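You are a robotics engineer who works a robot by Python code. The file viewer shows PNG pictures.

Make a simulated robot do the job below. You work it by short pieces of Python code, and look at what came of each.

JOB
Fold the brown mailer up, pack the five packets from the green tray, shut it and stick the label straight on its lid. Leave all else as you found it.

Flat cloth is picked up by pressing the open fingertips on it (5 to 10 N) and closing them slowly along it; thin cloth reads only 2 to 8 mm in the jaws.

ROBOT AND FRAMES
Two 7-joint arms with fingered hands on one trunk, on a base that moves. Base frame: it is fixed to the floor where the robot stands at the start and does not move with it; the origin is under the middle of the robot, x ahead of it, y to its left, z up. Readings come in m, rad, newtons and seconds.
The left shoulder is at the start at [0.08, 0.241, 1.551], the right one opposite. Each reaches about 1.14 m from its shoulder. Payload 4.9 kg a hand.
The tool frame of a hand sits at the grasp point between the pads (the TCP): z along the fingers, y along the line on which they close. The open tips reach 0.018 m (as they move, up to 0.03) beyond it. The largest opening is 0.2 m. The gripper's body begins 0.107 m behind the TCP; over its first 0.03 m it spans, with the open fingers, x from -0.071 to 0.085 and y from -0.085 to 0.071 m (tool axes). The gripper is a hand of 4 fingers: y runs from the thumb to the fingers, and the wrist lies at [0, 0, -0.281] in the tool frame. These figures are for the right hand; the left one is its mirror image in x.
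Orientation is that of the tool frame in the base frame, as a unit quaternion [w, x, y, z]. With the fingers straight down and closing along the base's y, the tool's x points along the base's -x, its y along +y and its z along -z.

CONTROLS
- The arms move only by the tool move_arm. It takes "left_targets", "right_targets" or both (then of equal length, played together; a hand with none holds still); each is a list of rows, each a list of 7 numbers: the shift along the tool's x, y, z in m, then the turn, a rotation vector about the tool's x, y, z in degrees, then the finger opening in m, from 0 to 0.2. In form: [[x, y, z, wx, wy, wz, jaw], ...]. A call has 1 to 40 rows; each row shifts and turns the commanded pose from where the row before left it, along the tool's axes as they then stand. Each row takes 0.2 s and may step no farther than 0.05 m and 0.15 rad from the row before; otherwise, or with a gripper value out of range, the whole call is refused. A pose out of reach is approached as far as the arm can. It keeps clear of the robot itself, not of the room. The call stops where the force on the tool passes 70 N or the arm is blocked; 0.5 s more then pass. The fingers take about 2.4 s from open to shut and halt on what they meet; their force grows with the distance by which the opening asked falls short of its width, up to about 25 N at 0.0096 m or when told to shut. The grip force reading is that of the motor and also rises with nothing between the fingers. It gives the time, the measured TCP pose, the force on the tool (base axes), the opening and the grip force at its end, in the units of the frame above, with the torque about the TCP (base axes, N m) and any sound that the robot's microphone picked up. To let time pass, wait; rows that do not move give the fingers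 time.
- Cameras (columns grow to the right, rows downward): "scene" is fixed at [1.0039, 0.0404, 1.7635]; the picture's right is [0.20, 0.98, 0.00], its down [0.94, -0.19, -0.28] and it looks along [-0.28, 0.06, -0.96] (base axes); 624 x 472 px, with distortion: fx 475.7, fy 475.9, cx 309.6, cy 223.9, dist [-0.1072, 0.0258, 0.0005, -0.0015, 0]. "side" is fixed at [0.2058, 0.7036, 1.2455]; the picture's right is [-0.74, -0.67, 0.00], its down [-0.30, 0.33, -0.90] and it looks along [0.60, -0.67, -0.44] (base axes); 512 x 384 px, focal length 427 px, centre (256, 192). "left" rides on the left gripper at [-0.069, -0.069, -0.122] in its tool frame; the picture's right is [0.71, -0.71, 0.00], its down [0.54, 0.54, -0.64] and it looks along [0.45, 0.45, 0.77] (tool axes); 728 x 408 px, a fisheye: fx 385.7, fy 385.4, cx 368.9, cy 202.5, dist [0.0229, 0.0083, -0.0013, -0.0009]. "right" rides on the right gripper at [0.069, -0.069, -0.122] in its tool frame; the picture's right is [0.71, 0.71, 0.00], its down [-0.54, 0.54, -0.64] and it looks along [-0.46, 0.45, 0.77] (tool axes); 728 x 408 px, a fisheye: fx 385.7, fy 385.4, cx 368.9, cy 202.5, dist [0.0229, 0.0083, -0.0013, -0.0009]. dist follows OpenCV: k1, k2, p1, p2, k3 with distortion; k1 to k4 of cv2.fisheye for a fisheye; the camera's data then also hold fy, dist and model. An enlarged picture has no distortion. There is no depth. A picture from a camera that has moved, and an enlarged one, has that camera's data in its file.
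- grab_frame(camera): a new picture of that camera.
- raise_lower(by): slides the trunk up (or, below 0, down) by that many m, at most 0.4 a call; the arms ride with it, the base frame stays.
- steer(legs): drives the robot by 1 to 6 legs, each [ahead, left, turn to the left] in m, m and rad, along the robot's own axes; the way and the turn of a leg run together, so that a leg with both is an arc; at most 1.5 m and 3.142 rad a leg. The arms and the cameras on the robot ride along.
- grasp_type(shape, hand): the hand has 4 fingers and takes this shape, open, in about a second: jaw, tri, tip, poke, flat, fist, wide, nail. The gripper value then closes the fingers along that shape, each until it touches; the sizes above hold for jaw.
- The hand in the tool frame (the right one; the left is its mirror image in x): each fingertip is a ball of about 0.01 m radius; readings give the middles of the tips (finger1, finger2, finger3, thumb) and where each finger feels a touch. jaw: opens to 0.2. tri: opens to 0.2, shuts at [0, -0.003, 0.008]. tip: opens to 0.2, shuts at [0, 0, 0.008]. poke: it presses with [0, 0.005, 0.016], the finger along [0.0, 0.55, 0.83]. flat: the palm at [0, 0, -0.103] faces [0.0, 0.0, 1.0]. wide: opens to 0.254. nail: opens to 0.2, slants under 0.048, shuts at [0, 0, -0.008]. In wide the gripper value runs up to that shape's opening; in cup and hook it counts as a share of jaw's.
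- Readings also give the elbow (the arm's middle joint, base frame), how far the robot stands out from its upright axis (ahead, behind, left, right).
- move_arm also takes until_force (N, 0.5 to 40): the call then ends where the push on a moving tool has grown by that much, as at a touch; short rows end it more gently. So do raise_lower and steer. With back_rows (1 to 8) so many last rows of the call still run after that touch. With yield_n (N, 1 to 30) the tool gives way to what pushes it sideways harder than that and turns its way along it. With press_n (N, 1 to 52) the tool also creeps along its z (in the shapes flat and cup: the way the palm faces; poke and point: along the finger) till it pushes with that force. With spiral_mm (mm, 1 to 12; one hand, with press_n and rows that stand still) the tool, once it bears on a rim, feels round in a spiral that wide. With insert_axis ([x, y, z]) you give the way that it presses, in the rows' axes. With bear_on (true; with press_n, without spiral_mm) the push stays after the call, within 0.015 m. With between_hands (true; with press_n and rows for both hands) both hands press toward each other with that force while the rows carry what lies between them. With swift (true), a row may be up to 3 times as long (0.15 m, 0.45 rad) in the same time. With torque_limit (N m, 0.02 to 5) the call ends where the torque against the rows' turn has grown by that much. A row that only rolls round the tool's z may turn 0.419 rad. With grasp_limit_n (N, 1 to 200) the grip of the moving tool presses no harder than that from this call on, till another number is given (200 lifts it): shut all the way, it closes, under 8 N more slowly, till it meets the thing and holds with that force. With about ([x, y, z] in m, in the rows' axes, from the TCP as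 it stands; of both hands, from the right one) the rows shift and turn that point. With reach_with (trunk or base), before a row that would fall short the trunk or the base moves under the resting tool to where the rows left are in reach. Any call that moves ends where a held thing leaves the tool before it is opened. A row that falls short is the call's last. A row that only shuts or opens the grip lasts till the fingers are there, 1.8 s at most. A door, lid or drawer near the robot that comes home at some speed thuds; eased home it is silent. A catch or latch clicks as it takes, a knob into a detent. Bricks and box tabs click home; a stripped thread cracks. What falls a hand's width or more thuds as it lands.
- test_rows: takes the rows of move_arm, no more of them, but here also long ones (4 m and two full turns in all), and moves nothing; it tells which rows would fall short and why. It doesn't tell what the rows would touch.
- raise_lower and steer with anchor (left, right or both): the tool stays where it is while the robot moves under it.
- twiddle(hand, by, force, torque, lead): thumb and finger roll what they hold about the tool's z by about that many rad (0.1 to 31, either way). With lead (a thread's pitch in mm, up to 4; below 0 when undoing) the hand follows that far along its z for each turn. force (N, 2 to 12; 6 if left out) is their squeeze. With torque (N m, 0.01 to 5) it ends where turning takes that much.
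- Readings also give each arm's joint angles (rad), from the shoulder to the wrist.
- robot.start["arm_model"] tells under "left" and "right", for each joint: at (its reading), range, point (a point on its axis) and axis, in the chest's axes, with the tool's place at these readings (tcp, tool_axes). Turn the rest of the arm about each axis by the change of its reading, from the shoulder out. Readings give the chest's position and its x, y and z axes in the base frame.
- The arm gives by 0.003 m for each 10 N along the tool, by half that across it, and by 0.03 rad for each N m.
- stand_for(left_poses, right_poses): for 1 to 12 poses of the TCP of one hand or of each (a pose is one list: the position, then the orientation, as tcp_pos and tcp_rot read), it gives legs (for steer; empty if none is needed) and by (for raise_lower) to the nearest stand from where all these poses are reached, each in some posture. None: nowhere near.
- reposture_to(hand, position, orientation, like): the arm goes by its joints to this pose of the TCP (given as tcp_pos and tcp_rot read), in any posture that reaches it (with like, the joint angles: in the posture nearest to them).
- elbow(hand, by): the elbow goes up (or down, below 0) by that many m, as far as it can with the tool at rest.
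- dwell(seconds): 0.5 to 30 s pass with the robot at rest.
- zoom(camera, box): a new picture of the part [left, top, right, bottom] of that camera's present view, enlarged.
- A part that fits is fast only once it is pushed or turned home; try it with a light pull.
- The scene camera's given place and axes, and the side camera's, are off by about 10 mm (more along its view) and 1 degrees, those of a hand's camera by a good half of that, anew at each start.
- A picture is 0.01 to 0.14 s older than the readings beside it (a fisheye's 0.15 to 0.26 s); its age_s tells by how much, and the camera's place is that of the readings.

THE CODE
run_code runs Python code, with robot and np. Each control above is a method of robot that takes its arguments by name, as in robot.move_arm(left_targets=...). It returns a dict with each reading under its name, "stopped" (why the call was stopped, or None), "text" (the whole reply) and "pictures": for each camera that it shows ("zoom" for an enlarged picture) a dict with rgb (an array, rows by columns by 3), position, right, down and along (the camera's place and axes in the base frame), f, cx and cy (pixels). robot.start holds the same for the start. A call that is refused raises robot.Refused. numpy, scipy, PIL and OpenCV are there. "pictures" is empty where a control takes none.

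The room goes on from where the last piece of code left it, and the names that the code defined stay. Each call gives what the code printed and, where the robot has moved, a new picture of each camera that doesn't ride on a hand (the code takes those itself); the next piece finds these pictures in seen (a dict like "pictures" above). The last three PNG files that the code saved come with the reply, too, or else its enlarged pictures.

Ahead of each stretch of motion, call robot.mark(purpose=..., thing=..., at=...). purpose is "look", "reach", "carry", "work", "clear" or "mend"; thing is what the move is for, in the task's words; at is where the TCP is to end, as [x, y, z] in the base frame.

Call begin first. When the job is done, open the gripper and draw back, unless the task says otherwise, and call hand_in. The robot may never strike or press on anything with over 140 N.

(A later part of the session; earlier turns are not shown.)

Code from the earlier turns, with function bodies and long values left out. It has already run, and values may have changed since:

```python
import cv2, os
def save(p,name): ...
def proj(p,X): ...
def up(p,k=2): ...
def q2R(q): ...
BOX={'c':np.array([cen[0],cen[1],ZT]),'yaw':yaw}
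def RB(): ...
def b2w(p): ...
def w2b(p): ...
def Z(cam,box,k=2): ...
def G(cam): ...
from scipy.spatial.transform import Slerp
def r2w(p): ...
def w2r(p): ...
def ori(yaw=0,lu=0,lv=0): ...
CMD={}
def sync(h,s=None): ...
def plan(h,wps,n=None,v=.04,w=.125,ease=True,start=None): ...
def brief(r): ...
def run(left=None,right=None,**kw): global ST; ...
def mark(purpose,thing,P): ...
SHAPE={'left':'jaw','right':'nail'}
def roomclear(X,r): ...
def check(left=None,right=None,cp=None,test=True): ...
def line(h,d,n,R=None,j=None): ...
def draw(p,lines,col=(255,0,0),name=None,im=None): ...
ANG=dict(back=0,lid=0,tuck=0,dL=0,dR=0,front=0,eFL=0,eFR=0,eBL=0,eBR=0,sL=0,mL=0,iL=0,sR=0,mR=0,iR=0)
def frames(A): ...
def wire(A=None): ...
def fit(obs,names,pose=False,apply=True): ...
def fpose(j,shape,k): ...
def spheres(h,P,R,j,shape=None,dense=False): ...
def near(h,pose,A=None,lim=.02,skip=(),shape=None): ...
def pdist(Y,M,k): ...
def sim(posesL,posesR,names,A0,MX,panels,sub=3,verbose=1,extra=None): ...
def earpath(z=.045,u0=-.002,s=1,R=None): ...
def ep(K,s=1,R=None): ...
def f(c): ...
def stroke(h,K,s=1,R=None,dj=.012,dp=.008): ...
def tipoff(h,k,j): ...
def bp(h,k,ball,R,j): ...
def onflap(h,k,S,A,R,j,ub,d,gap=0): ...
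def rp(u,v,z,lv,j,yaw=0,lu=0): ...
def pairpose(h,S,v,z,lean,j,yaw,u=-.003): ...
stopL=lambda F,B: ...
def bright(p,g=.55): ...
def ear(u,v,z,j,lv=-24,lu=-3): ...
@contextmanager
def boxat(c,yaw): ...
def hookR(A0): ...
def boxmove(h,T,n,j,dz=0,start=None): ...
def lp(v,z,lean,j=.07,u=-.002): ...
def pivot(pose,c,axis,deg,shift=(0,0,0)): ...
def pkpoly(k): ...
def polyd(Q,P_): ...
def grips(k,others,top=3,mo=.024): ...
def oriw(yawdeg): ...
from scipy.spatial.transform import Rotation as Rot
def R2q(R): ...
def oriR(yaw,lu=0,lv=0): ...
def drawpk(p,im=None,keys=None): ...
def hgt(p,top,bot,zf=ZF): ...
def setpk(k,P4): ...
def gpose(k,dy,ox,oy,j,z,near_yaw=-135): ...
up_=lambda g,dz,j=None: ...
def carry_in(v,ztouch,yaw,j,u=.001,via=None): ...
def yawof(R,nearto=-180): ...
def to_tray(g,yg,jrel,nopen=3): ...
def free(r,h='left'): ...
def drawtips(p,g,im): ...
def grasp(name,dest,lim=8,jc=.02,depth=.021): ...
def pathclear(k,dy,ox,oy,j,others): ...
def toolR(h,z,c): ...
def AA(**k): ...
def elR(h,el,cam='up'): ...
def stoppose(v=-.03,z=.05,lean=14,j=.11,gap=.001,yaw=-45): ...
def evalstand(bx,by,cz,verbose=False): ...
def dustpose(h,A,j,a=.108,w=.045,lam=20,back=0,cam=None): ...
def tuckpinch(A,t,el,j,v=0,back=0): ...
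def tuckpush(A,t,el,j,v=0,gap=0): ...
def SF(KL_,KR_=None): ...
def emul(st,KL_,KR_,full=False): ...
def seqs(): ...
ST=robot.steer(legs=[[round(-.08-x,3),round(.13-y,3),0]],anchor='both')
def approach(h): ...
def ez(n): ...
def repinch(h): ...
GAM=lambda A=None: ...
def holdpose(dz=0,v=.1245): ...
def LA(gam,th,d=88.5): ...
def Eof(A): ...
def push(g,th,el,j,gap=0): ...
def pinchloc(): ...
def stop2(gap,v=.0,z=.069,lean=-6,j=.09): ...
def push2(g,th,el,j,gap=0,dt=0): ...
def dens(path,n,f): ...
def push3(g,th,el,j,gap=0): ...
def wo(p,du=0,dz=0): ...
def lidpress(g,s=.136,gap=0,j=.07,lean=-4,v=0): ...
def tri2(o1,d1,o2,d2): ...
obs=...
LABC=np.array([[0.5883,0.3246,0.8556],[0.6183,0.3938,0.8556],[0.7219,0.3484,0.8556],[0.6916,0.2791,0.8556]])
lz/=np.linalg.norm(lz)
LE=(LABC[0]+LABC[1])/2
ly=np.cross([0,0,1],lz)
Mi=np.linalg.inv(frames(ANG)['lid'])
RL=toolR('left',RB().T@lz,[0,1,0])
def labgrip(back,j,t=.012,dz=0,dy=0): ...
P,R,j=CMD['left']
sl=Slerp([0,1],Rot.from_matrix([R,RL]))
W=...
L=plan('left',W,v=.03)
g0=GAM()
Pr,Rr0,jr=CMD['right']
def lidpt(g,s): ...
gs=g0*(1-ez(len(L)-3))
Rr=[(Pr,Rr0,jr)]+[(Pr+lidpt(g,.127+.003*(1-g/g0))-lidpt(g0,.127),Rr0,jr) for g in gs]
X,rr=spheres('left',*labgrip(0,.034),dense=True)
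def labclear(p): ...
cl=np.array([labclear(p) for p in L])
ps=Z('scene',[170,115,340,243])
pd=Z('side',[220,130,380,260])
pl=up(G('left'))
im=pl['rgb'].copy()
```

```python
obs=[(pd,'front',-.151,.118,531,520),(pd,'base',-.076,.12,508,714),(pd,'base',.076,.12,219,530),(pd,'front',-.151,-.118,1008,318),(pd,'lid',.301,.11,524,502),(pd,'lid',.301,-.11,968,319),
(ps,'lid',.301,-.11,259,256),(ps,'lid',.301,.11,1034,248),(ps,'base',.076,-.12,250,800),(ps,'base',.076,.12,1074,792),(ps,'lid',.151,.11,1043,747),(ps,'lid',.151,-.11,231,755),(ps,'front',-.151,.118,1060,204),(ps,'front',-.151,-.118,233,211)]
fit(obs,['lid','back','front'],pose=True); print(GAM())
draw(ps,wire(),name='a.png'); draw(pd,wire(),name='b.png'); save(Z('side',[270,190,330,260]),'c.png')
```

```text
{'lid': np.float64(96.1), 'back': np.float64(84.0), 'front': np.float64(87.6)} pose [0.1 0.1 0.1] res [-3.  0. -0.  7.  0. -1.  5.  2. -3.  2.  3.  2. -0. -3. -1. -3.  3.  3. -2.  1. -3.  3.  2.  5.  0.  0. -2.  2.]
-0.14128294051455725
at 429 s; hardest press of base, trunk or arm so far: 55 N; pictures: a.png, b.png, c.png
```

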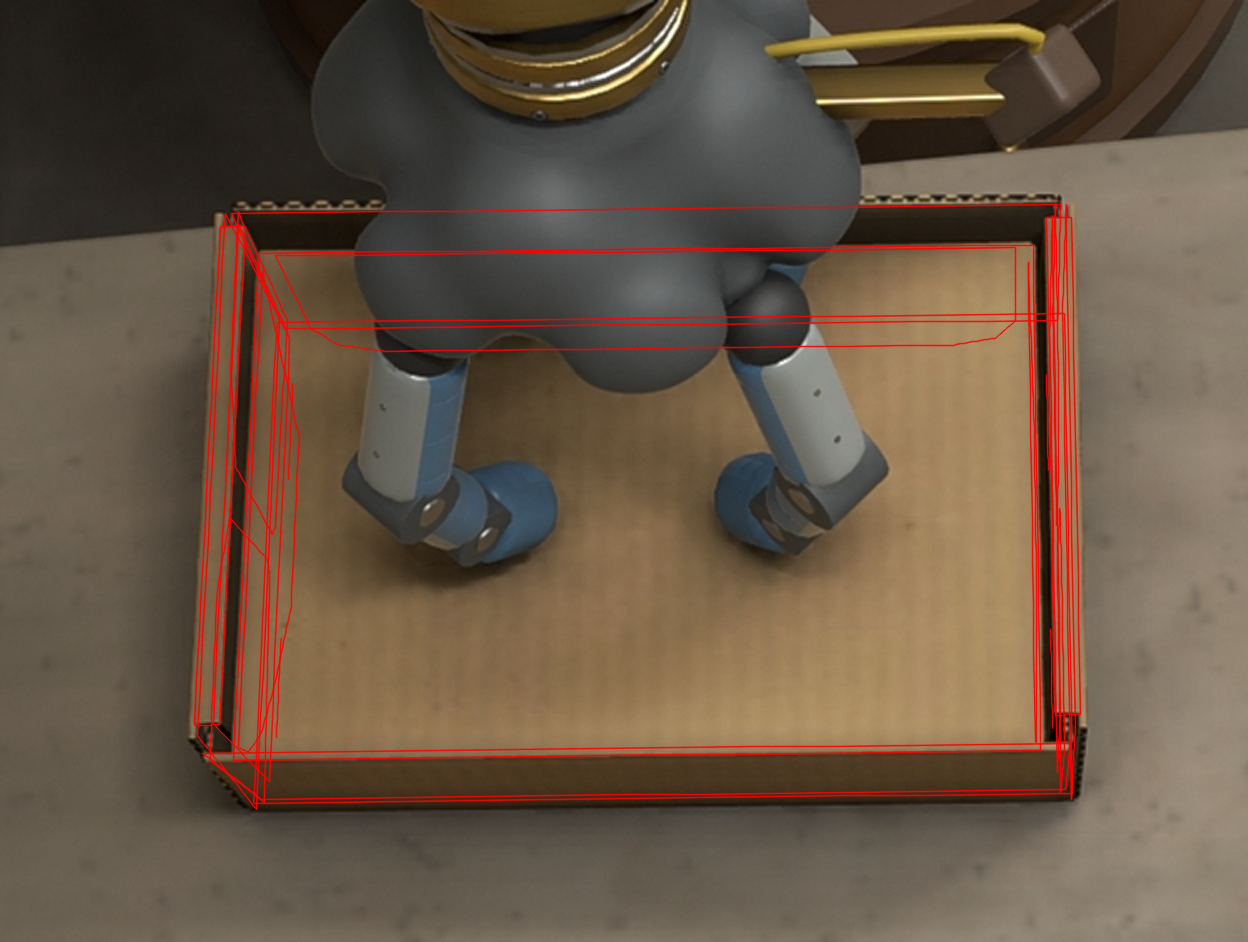

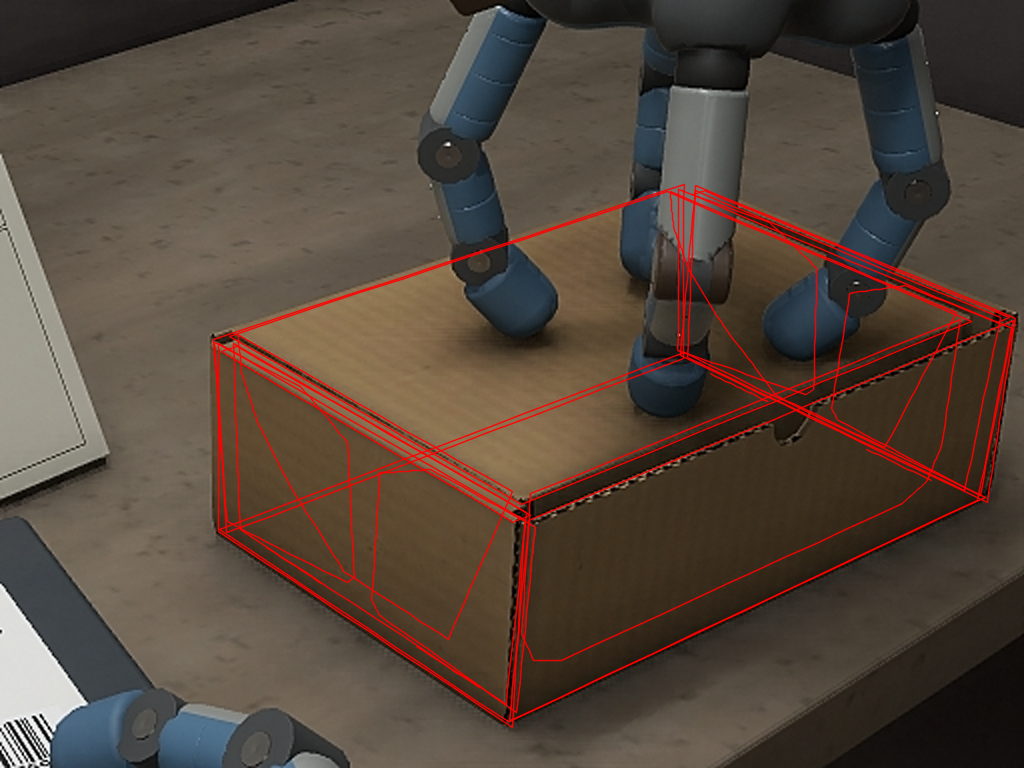

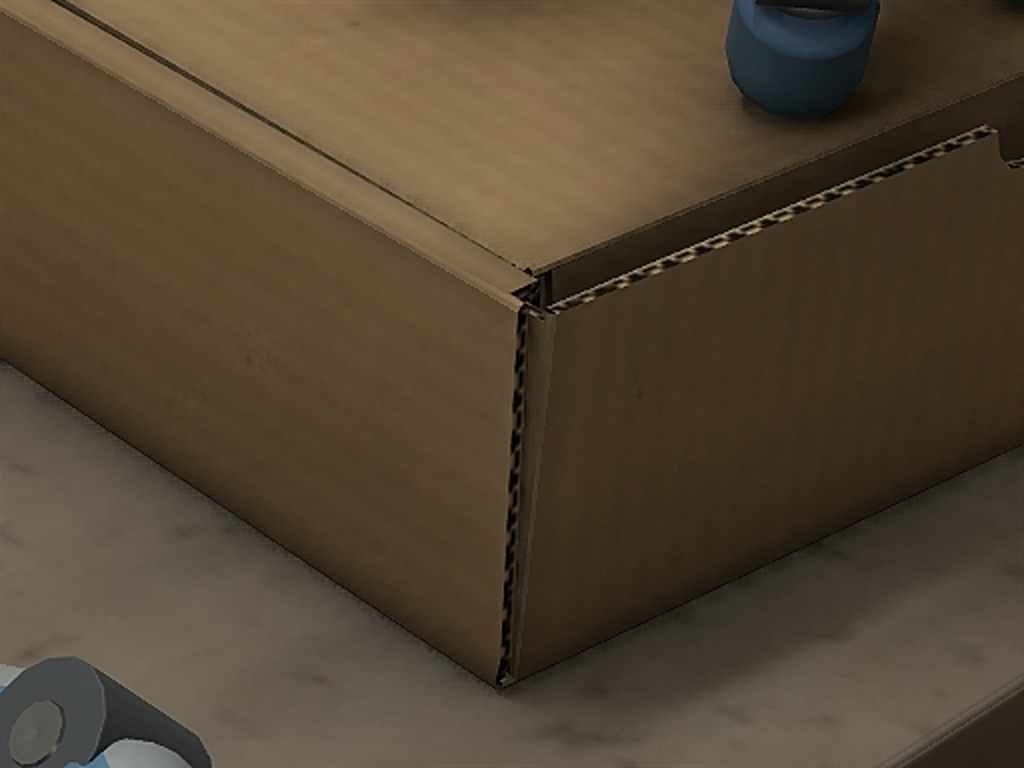

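```python
sync('right'); Rr=line('right',[0,0,-.003],2); P,R,j=Rr[-1]
Rr+=[(P,R,j)]*2+[(P+RB()@np.array([-.008*s,0,0]),R,j) for s in ez(5)]
mark('work','lid of the mailer',Rr[-1][0]); r=run(right=Rr,press_n=8)
ps=Z('scene',[170,115,340,243]); pd=Z('side',[220,130,380,260]); save(ps,'a.png'); save(pd,'b.png')
```

```text
t 431.2 stopped None
left box [-0.1249  0.3313  0.0745] err [ 0.004  -0.0001 -0.0011] 0.6deg F [-0.2  0.5 -0.2] w 0.035 gf 0.2 elbow(room) [-0.73  0.46  0.3 ]
right box [-0.021  -0.0003  0.0934] err [0. 0. 0.] 0.0deg F [ 2.8 -0.6  7.7] w 0.0696 gf 0.0 elbow(room) [-0.49  0.09  0.36]
  > right_touch: [-, -, [-0.0421, -0.0076, 0.0192], [-0.0052, -0.0446, 0.0179]]
  > right joints allow a turn about the tool's z of: [2.618, -4.189]
  > hardest press of base, trunk or arm so far: 55 N
  > stops so far: 1
at 431 s; hardest press of base, trunk or arm so far: 55 N; pictures: scene, side, a.png, b.png
```

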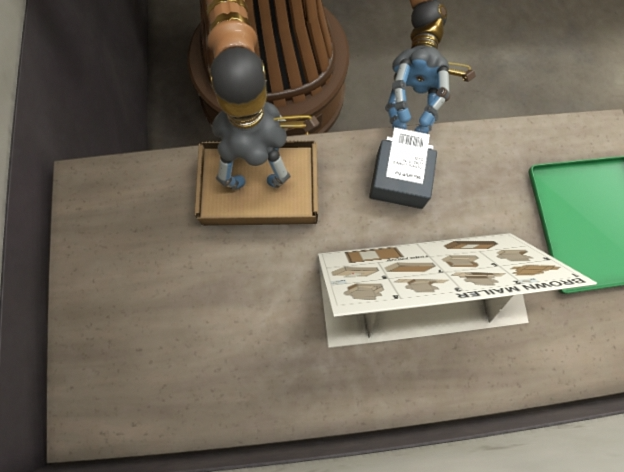

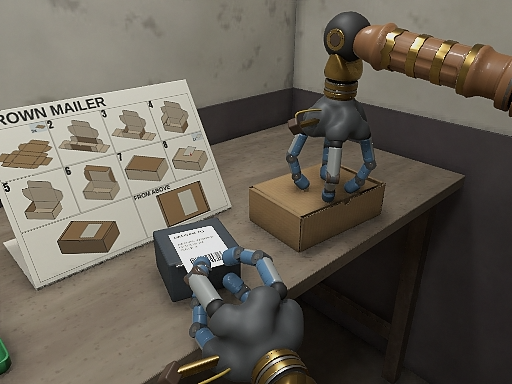

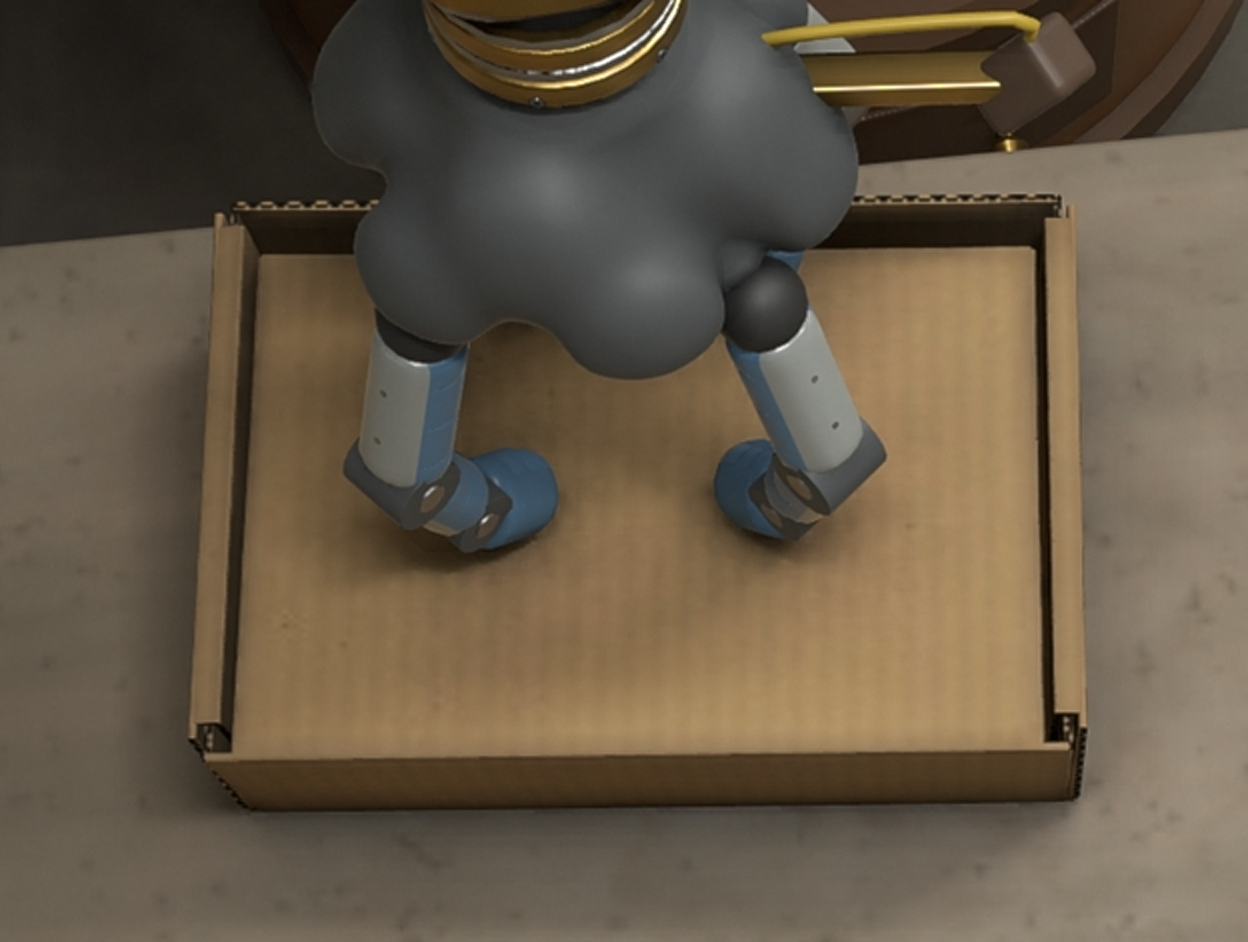

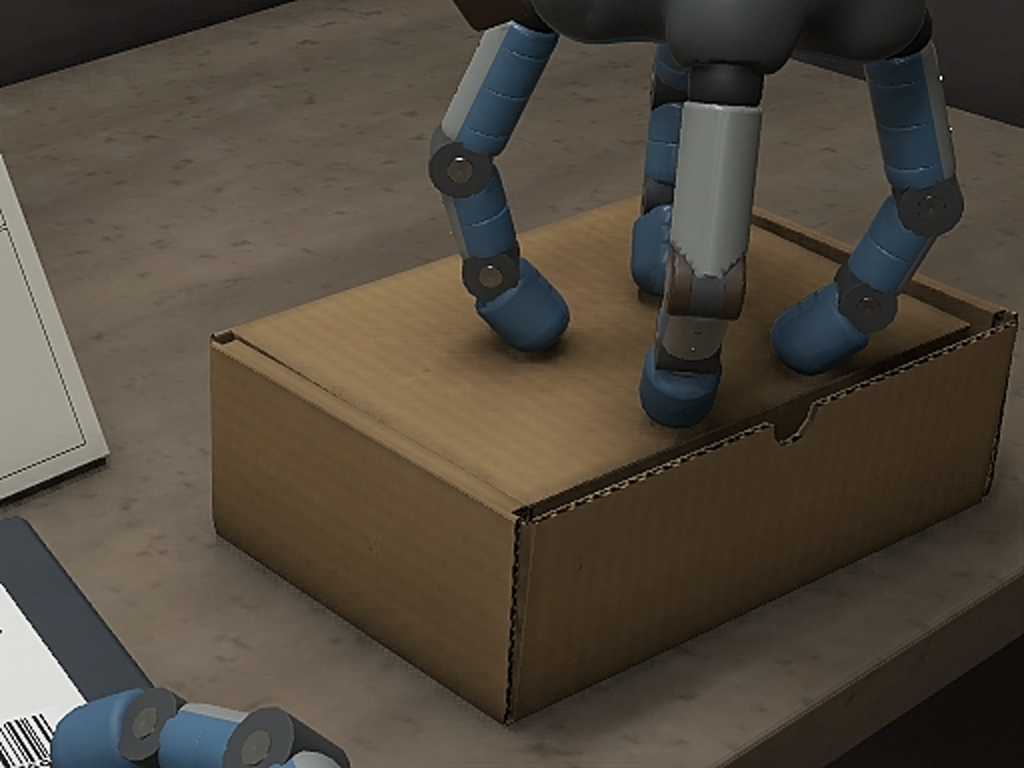

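```python
sync('left'); sync('right')
Pg=labgrip(0,.022,t=.011,dz=-.0014)
L=plan('left',[Pg],n=7); L=[(p,R_,.034 if i<3 else .034-.012*(i-2)/4) for i,(p,R_,j) in enumerate(L)]
P,R,j=CMD['right']; R2=ori(-90,-4,0)
Rr=plan('right',[(P+[0,0,.014],R,j),(b2w([.002,0,.125]),R2,.12)],n=8)
check(left=L,right=Rr); print([labclear(p) for p in L])
mark('reach','label',Pg[0]); r=run(left=L,right=Rr)
ps=Z('scene',[170,115,340,243]); pl=up(G('left')); pb=Z('scene',[350,95,470,195]); save(ps,'a.png'); save(pb,'b.png'); save(pl,'c.png')
P=np.array(ST['left_tcp_pos']); print('t',(P-LE)@lz+.008,'y',(P-LE)@ly,'z',P[2]-LE[2])
```

```text
rows 8 {('left', 'table'): (0.014, 2), ('left', 'printer'): (-0.012, 4), 'hands': (0.228, 7)}
  q end {'left': array([ 0.23, -0.08,  0.04,  1.17, -1.06,  0.81, -1.47]), 'right': array([-0.21,  0.41, -0.  ,  1.37, -0.02, -1.72,  0.4 ])}
  test: every row is in reach
left fingertips at the last pose, as now bent (base frame): [[0.619, 0.373, 0.835], [0.604, 0.338, 0.836], [0.604, 0.338, 0.874], [0.619, 0.373, 0.874]]
right fingertips at the last pose, as now bent (base frame): [[0.649, 0.065, 0.895], [0.684, 0.012, 0.898], [0.631, -0.022, 0.895], [0.598, 0.029, 0.893]]
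[(0.0118, 0.0299, 0.0335), (0.0097, 0.0267, 0.03), (0.0077, 0.0224, 0.0252), (0.0058, 0.0173, 0.0199), (0.0046, 0.0128, 0.0151), (0.0035, 0.0094, 0.0115), (0.0024, 0.0069, 0.009)]
t 433.3 stopped None
left box [-0.0999  0.3238  0.0749] err [-0.0012  0.0002  0.0007] 0.3deg F [-0.5  0.8  0.2] w 0.0252 gf 6.4 elbow(room) [-0.7   0.45  0.3 ]
right box [-0.0004 -0.0018  0.1225] err [-0.0027 -0.0013 -0.0025] 0.3deg F [-0.1  0.1  0.2] w 0.1188 gf 0.0 elbow(room) [-0.46  0.07  0.36]
  > left joints allow a turn about the tool's z of: [1.396, -5.585]
  > right joints allow a turn about the tool's z of: [3.316, -3.491]
  > hardest press of base, trunk or arm so far: 55 N
  > stops so far: 1
t 0.00977553946844749 y -0.000312185195012932 z -0.0007000000000000339
at 433 s; hardest press of base, trunk or arm so far: 55 N; pictures: scene, side, a.png, b.png, c.png
```

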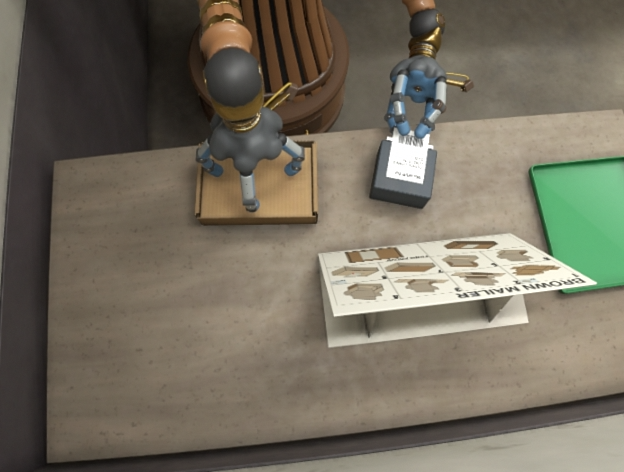

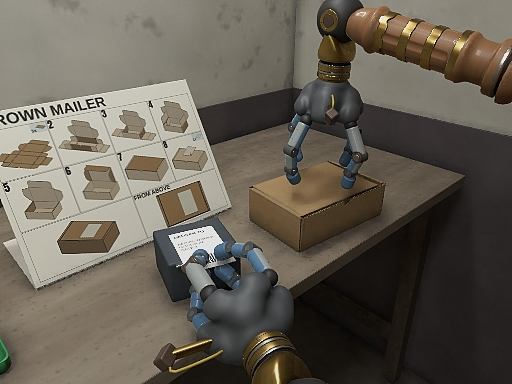

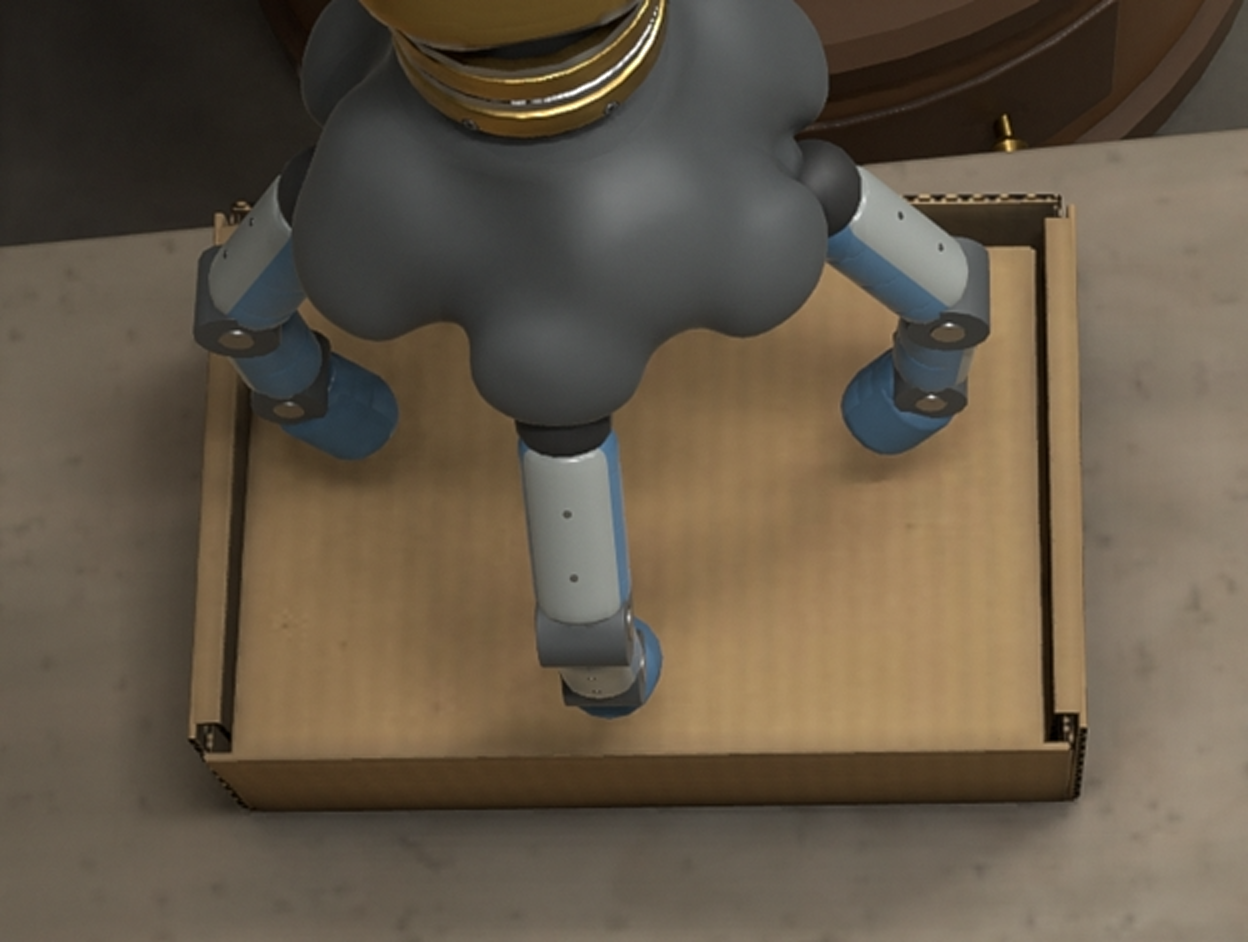

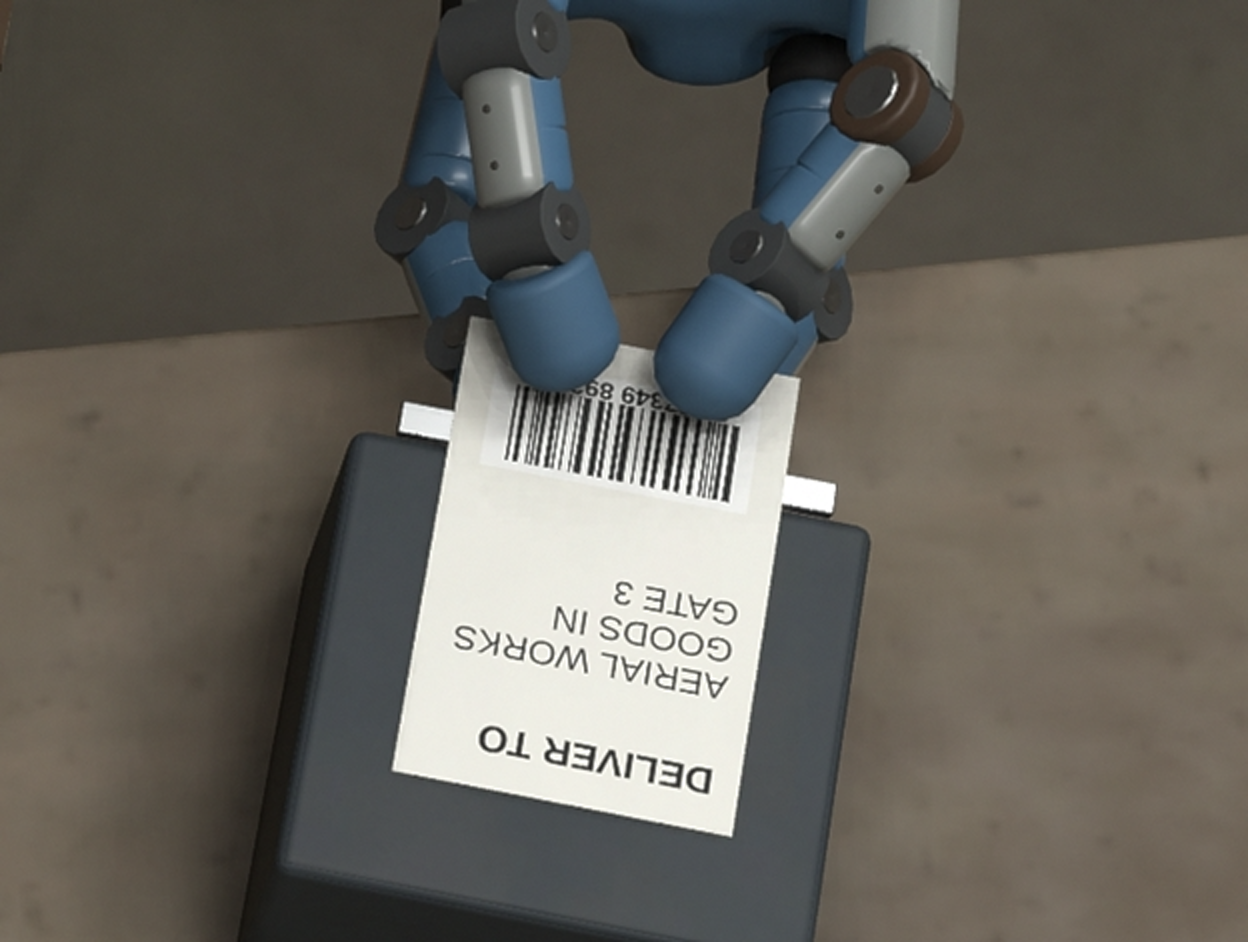

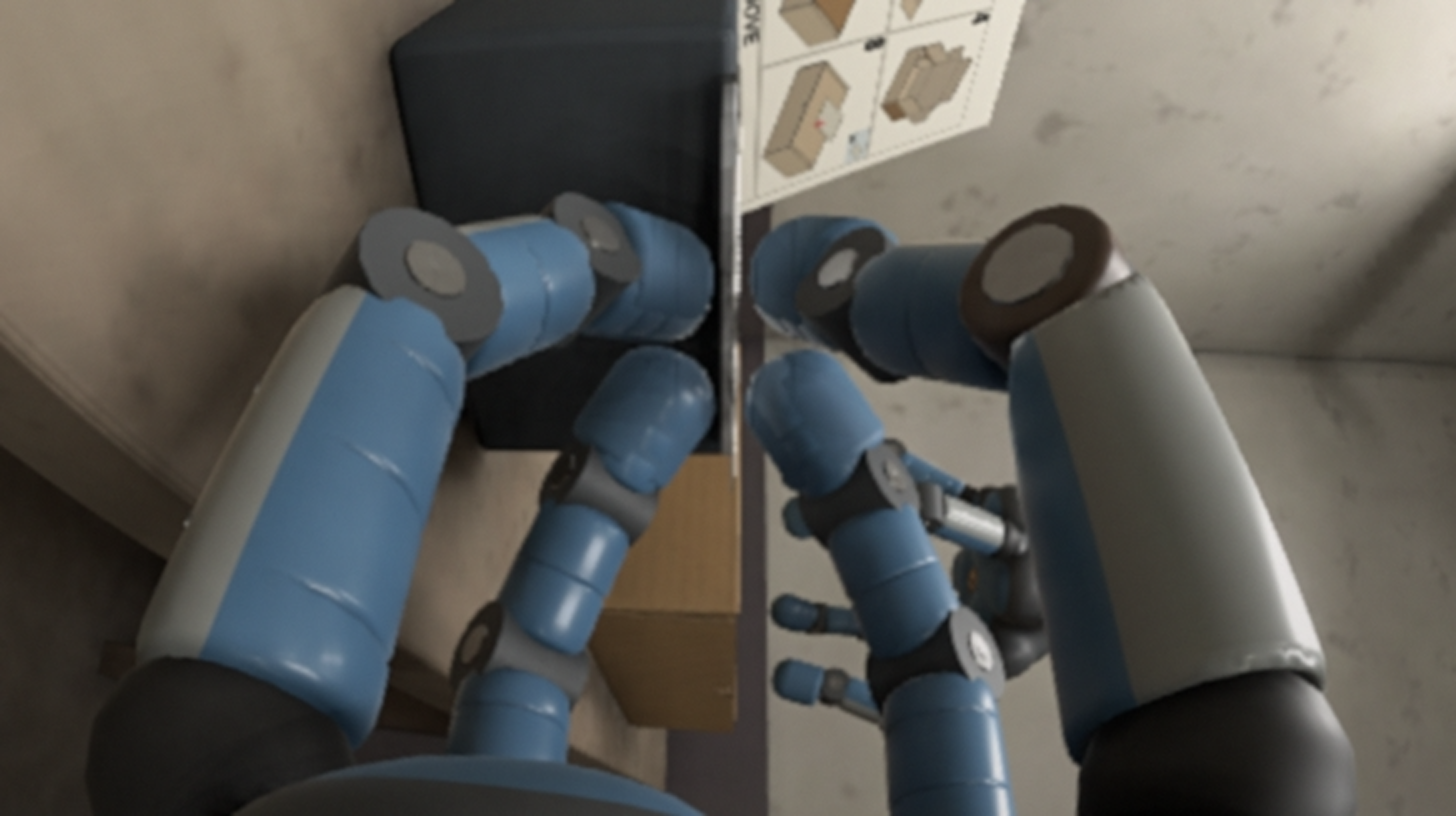

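```python
mark('reach','front and back walls of the mailer',b2w([.002,0,.07]))
ST=robot.grasp_type(shape='tip',hand='right'); SHAPE['right']='tip'; CMD['right'][2]=.2; brief(ST); print(ST['right_fingertips'])
P=np.array(ST['right_tcp_pos']); R=q2R(ST['right_tcp_rot']); print([w2b(P+R@np.array(t)) for t in ST['right_fingertips']])
save(Z('side',[220,90,420,260]),'b.png')
```

```text
t 434.2 stopped None
left box [-0.1002  0.3237  0.0752] err [-0.0015  0.0002  0.001 ] 0.3deg F [-0.5  0.   1.5] w 0.0205 gf 12.6 elbow(room) [-0.7   0.45  0.3 ]
right box [-0.0006 -0.0017  0.1227] err [-0.0029 -0.0012 -0.0023] 0.3deg F [0.1 0.1 0.4] w 0.1913 gf 0.1 elbow(room) [-0.46  0.07  0.36]
  > left_touch: [[-0.0059, -0.0015, 0.0032], [0.0012, 0.004, 0.0032], [0.006, 0.0018, 0.0031], [-0.0023, -0.0071, 0.0035]]
  > hardest press of base, trunk or arm so far: 55 N
  > stops so far: 1
[[0.1388, -0.0001, -0.0071], [-0.0003, 0.1085, 0.0075], [-0.1386, -0.0001, -0.0075], [-0.0001, -0.1085, 0.0081]]
[array([-0.0014,  0.1371,  0.1291]), array([ 0.1081, -0.0019,  0.123 ]), array([-0.0011, -0.1403,  0.1308]), array([-0.1083, -0.002 ,  0.1069])]
at 434 s; hardest press of base, trunk or arm so far: 55 N; pictures: scene, side, b.png
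```

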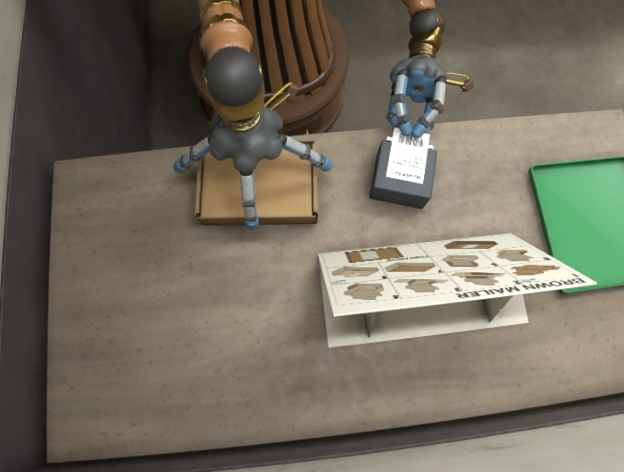

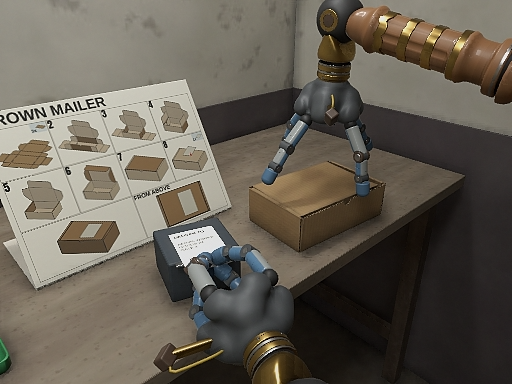

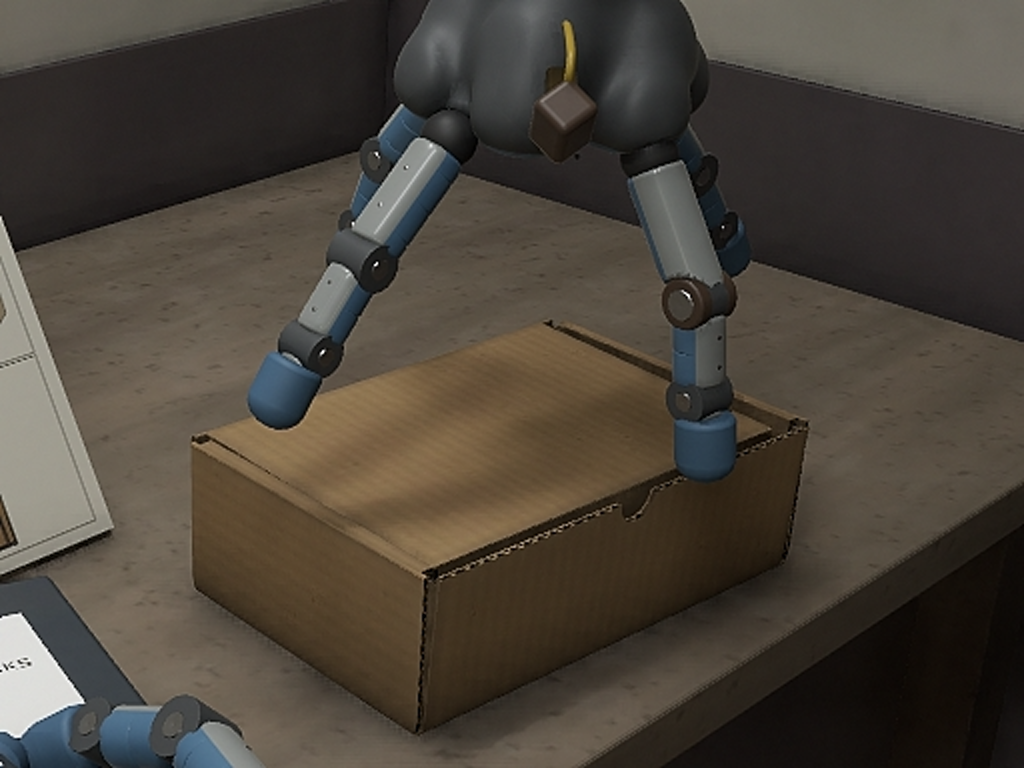

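```python
print(ST['text']); pl=up(G('left')); pb=Z('scene',[350,95,470,195]); save(pb,'b.png'); save(pl,'c.png')
```

```text
t: 434.2
left_tcp_pos: [0.6045, 0.3582, 0.8552]
left_tcp_rot: [-0.128, 0.584, -0.398, 0.696]
left_contact_force: [-0.5, 0.1, 1.5]
left_torque: [-0.01, -0.01, -0.01]
left_grip_width: 0.0205
left_gripper_force: 12.6
left_shape: wide
left_fingertips: [[-0.0111, -0.0015, 0.0032], [0.0003, 0.0107, 0.0024], [0.0122, 0.0006, 0.003], [-0.0007, -0.0117, 0.004]]
left_touch: [[-0.0059, -0.0015, 0.0032], [0.0012, 0.004, 0.0032], [0.006, 0.0018, 0.0031], [-0.0023, -0.0071, 0.0035]]
left_joint angles: [-0.457, -0.106, 0.618, 1.18, -0.913, 0.757, -1.524]
left_elbow: [0.0063, 0.4014, 1.0803]
right_tcp_pos: [0.6399, 0.0197, 0.9027]
right_tcp_rot: [0.029, 0.771, 0.636, 0.021]
right_contact_force: [0.1, 0.1, 0.4]
right_torque: [-0.03, 0.02, -0.01]
right_grip_width: 0.1913
right_gripper_force: 0.1
right_shape: tip
right_fingertips: [[0.1388, -0.0001, -0.0071], [-0.0003, 0.1085, 0.0075], [-0.1386, -0.0001, -0.0075], [-0.0001, -0.1085, 0.0081]]
right_joint angles: [-0.625, 0.454, 0.606, 1.393, -0.274, -1.695, 0.208]
right_elbow: [0.2053, 0.0045, 1.1427]
trunk travel left (down, up): [-0.549, 0.291]
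robot x, y, heading: [-0.0719, 0.1317, 0.002]
stands out: [0.834, 0.3, 0.404, 0.349]
chest position: [-0.0682, 0.1339, 1.5292]
chest axes: [[1.0, 0.0018, -0.0032], [-0.0018, 1.0, -0.0008], [0.0032, 0.0008, 1.0]]
hardest press of base, trunk or arm so far: 55 N
stops so far: 1
at 434 s; hardest press of base, trunk or arm so far: 55 N; pictures: b.png, c.png
```

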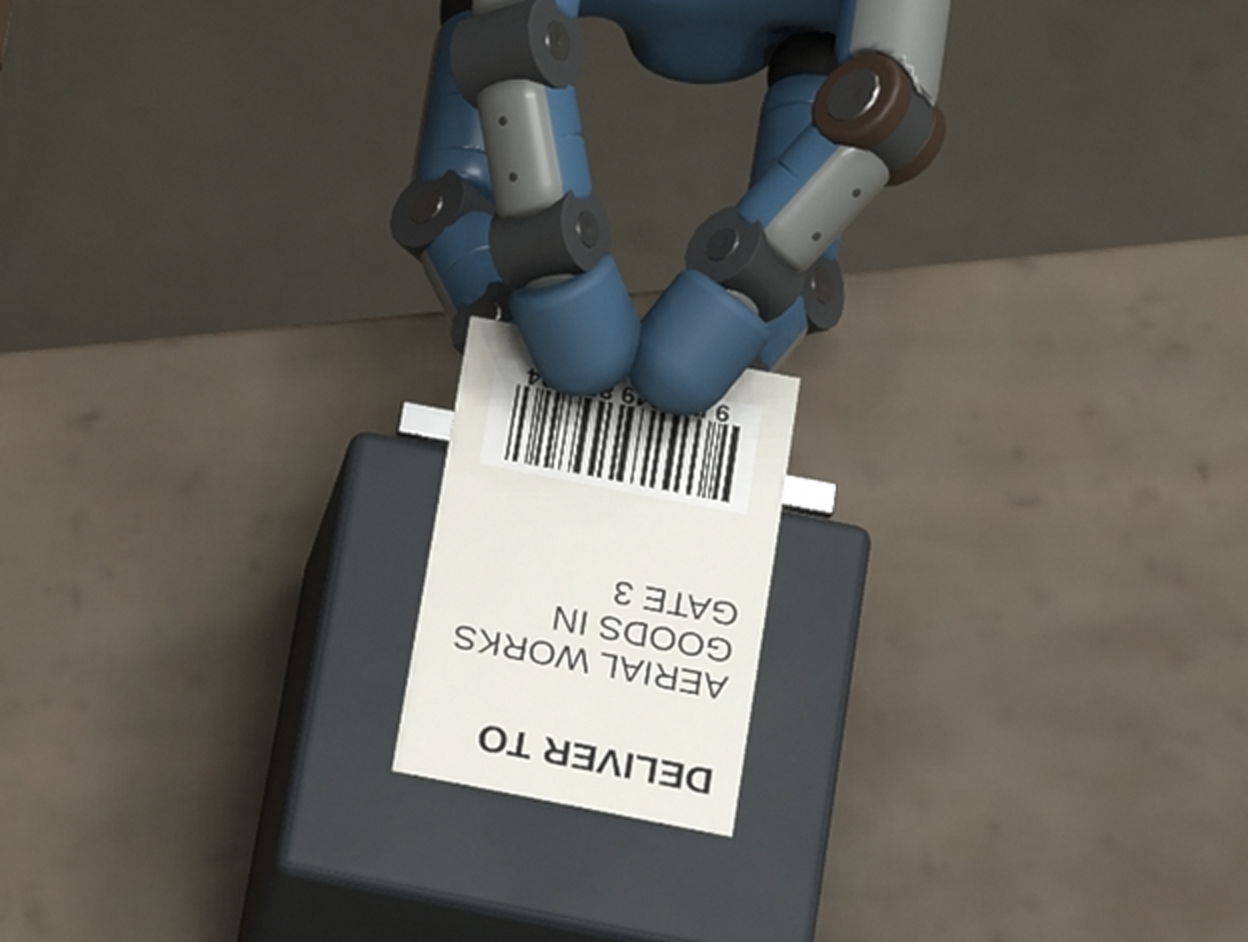

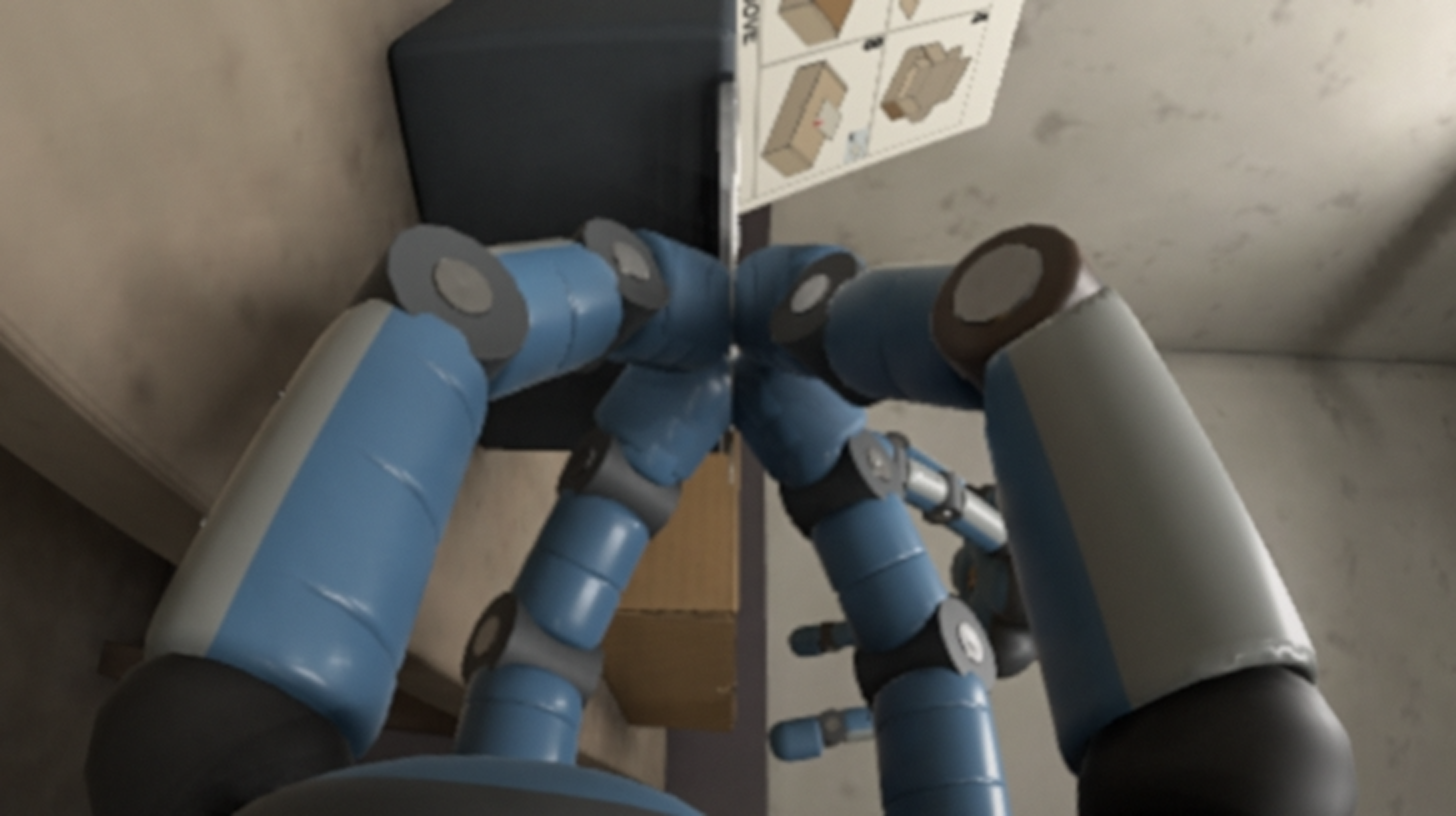

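```python
sync('right'); Pq=(b2w([.002,.024,.076]),ori(-90,0,6),.2)
print(near('right',Pq,LA(-1,82),.02))
Rr=plan('right',[(b2w([.002,.017,.108]),ori(-90,-1,4.5),.2),Pq],v=.012)
for p in Rr: print(w2b(p[0]),near('right',p,LA(-1,82),.012))
L=[(CMD['left'][0],CMD['left'][1],0.)]
mark('reach','front and back walls of the mailer',Pq[0]); r=run(left=L,right=Rr)
print(ST['left_fingertips'])
P=np.array(ST['right_tcp_pos']); R=q2R(ST['right_tcp_rot']); print([w2b(P+R@np.array(t)) for t in ST['right_fingertips']])
if free(r,'right') and not r['stopped']:
    mark('work','front and back walls of the mailer',Pq[0]); r=run(right=[(Pq[0],Pq[1],.148)])
    P=np.array(ST['right_tcp_pos']); R=q2R(ST['right_tcp_rot']); print([w2b(P+R@np.array(t)) for t in ST['right_fingertips']])
ps=Z('scene',[170,115,340,243]); pd=Z('side',[220,130,380,260]); pb=Z('scene',[350,95,470,195]); save(ps,'a.png'); save(pd,'b.png'); save(pb,'c.png')
```

```text
{'back': (0.015, 'f2d2'), 'front': (0.015, 'thd2'), 'lid': (0.015, 'f2d2'), 'dR': (0.017, 'f3tip'), 'sR': (0.014, 'f3tip'), 'mR': (0.013, 'f3tip'), 'iR': (0.014, 'f3tip')}
[0.0004 0.0046 0.1195] {}
[0.0016 0.0126 0.1138] {}
[0.002  0.0185 0.1046] {}
[0.002  0.0221 0.0932] {}
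[0.002  0.0237 0.0833] {}
[0.002 0.024 0.076] {}
t 436.0 stopped None
left box [-0.1001  0.3236  0.075 ] err [-0.0014  0.0001  0.0008] 0.3deg F [-0.6 -0.6  1.5] w 0.019 gf 13.2 elbow(room) [-0.7   0.45  0.3 ]
right box [0.002  0.0253 0.076 ] err [0.0002 0.0013 0.    ] 0.3deg F [ 0.4  0.2 -1.1] w 0.1993 gf 0.1 elbow(room) [-0.43  0.09  0.39]
  > left_touch: [-, [0.0011, 0.0045, 0.003], [0.0057, 0.0008, 0.0044], [-0.0016, -0.0074, 0.005]]
  > left joints allow a turn about the tool's z of: [1.396, -5.585]
  > right joints allow a turn about the tool's z of: [2.967, -3.491]
  > hardest press of base, trunk or arm so far: 55 N
  > stops so far: 1
[[-0.0103, 0.0001, 0.0031], [0.0002, 0.0104, 0.003], [0.012, -0.0007, 0.0044], [0.0006, -0.012, 0.0052]]
[array([0.0028, 0.1713, 0.0742]), array([0.1105, 0.0242, 0.0689]), array([ 0.0024, -0.1183,  0.1045]), array([-0.1067,  0.0238,  0.0667])]
t 437.7 stopped None
left box [-0.1     0.3236  0.075 ] err [-0.0013  0.      0.0008] 0.2deg F [ 0.2 -0.9  1. ] w 0.0184 gf 14.7 elbow(room) [-0.7   0.45  0.3 ]
right box [0.0015 0.0254 0.0761] err [-0.0002  0.0015  0.0001] 0.4deg F [-1.1  0.7 -0.1] w 0.1506 gf 11.3 elbow(room) [-0.44  0.09  0.39]
  > left_mean force: [-0.73, -0.73, 0.77]
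  > left_touch: [-, [0.0006, 0.0056, 0.0026], [0.0056, 0.0023, 0.0043], [-0.002, -0.007, 0.0046]]
  > right_mean force: [0.23, -0.01, 0.12]
  > right_touch: [-, [0.0, 0.075, 0.009], -, [-0.0008, -0.0815, 0.0065]]
  > right joints allow a turn about the tool's z of: [2.967, -3.491]
  > hardest press of base, trunk or arm so far: 55 N
  > stops so far: 1
[array([0.0018, 0.1581, 0.0656]), array([0.0833, 0.0247, 0.067 ]), array([ 0.0017, -0.1071,  0.0925]), array([-0.0866,  0.0242,  0.067 ])]
at 438 s; hardest press of base, trunk or arm so far: 55 N; pictures: scene, side, a.png, b.png, c.png
```

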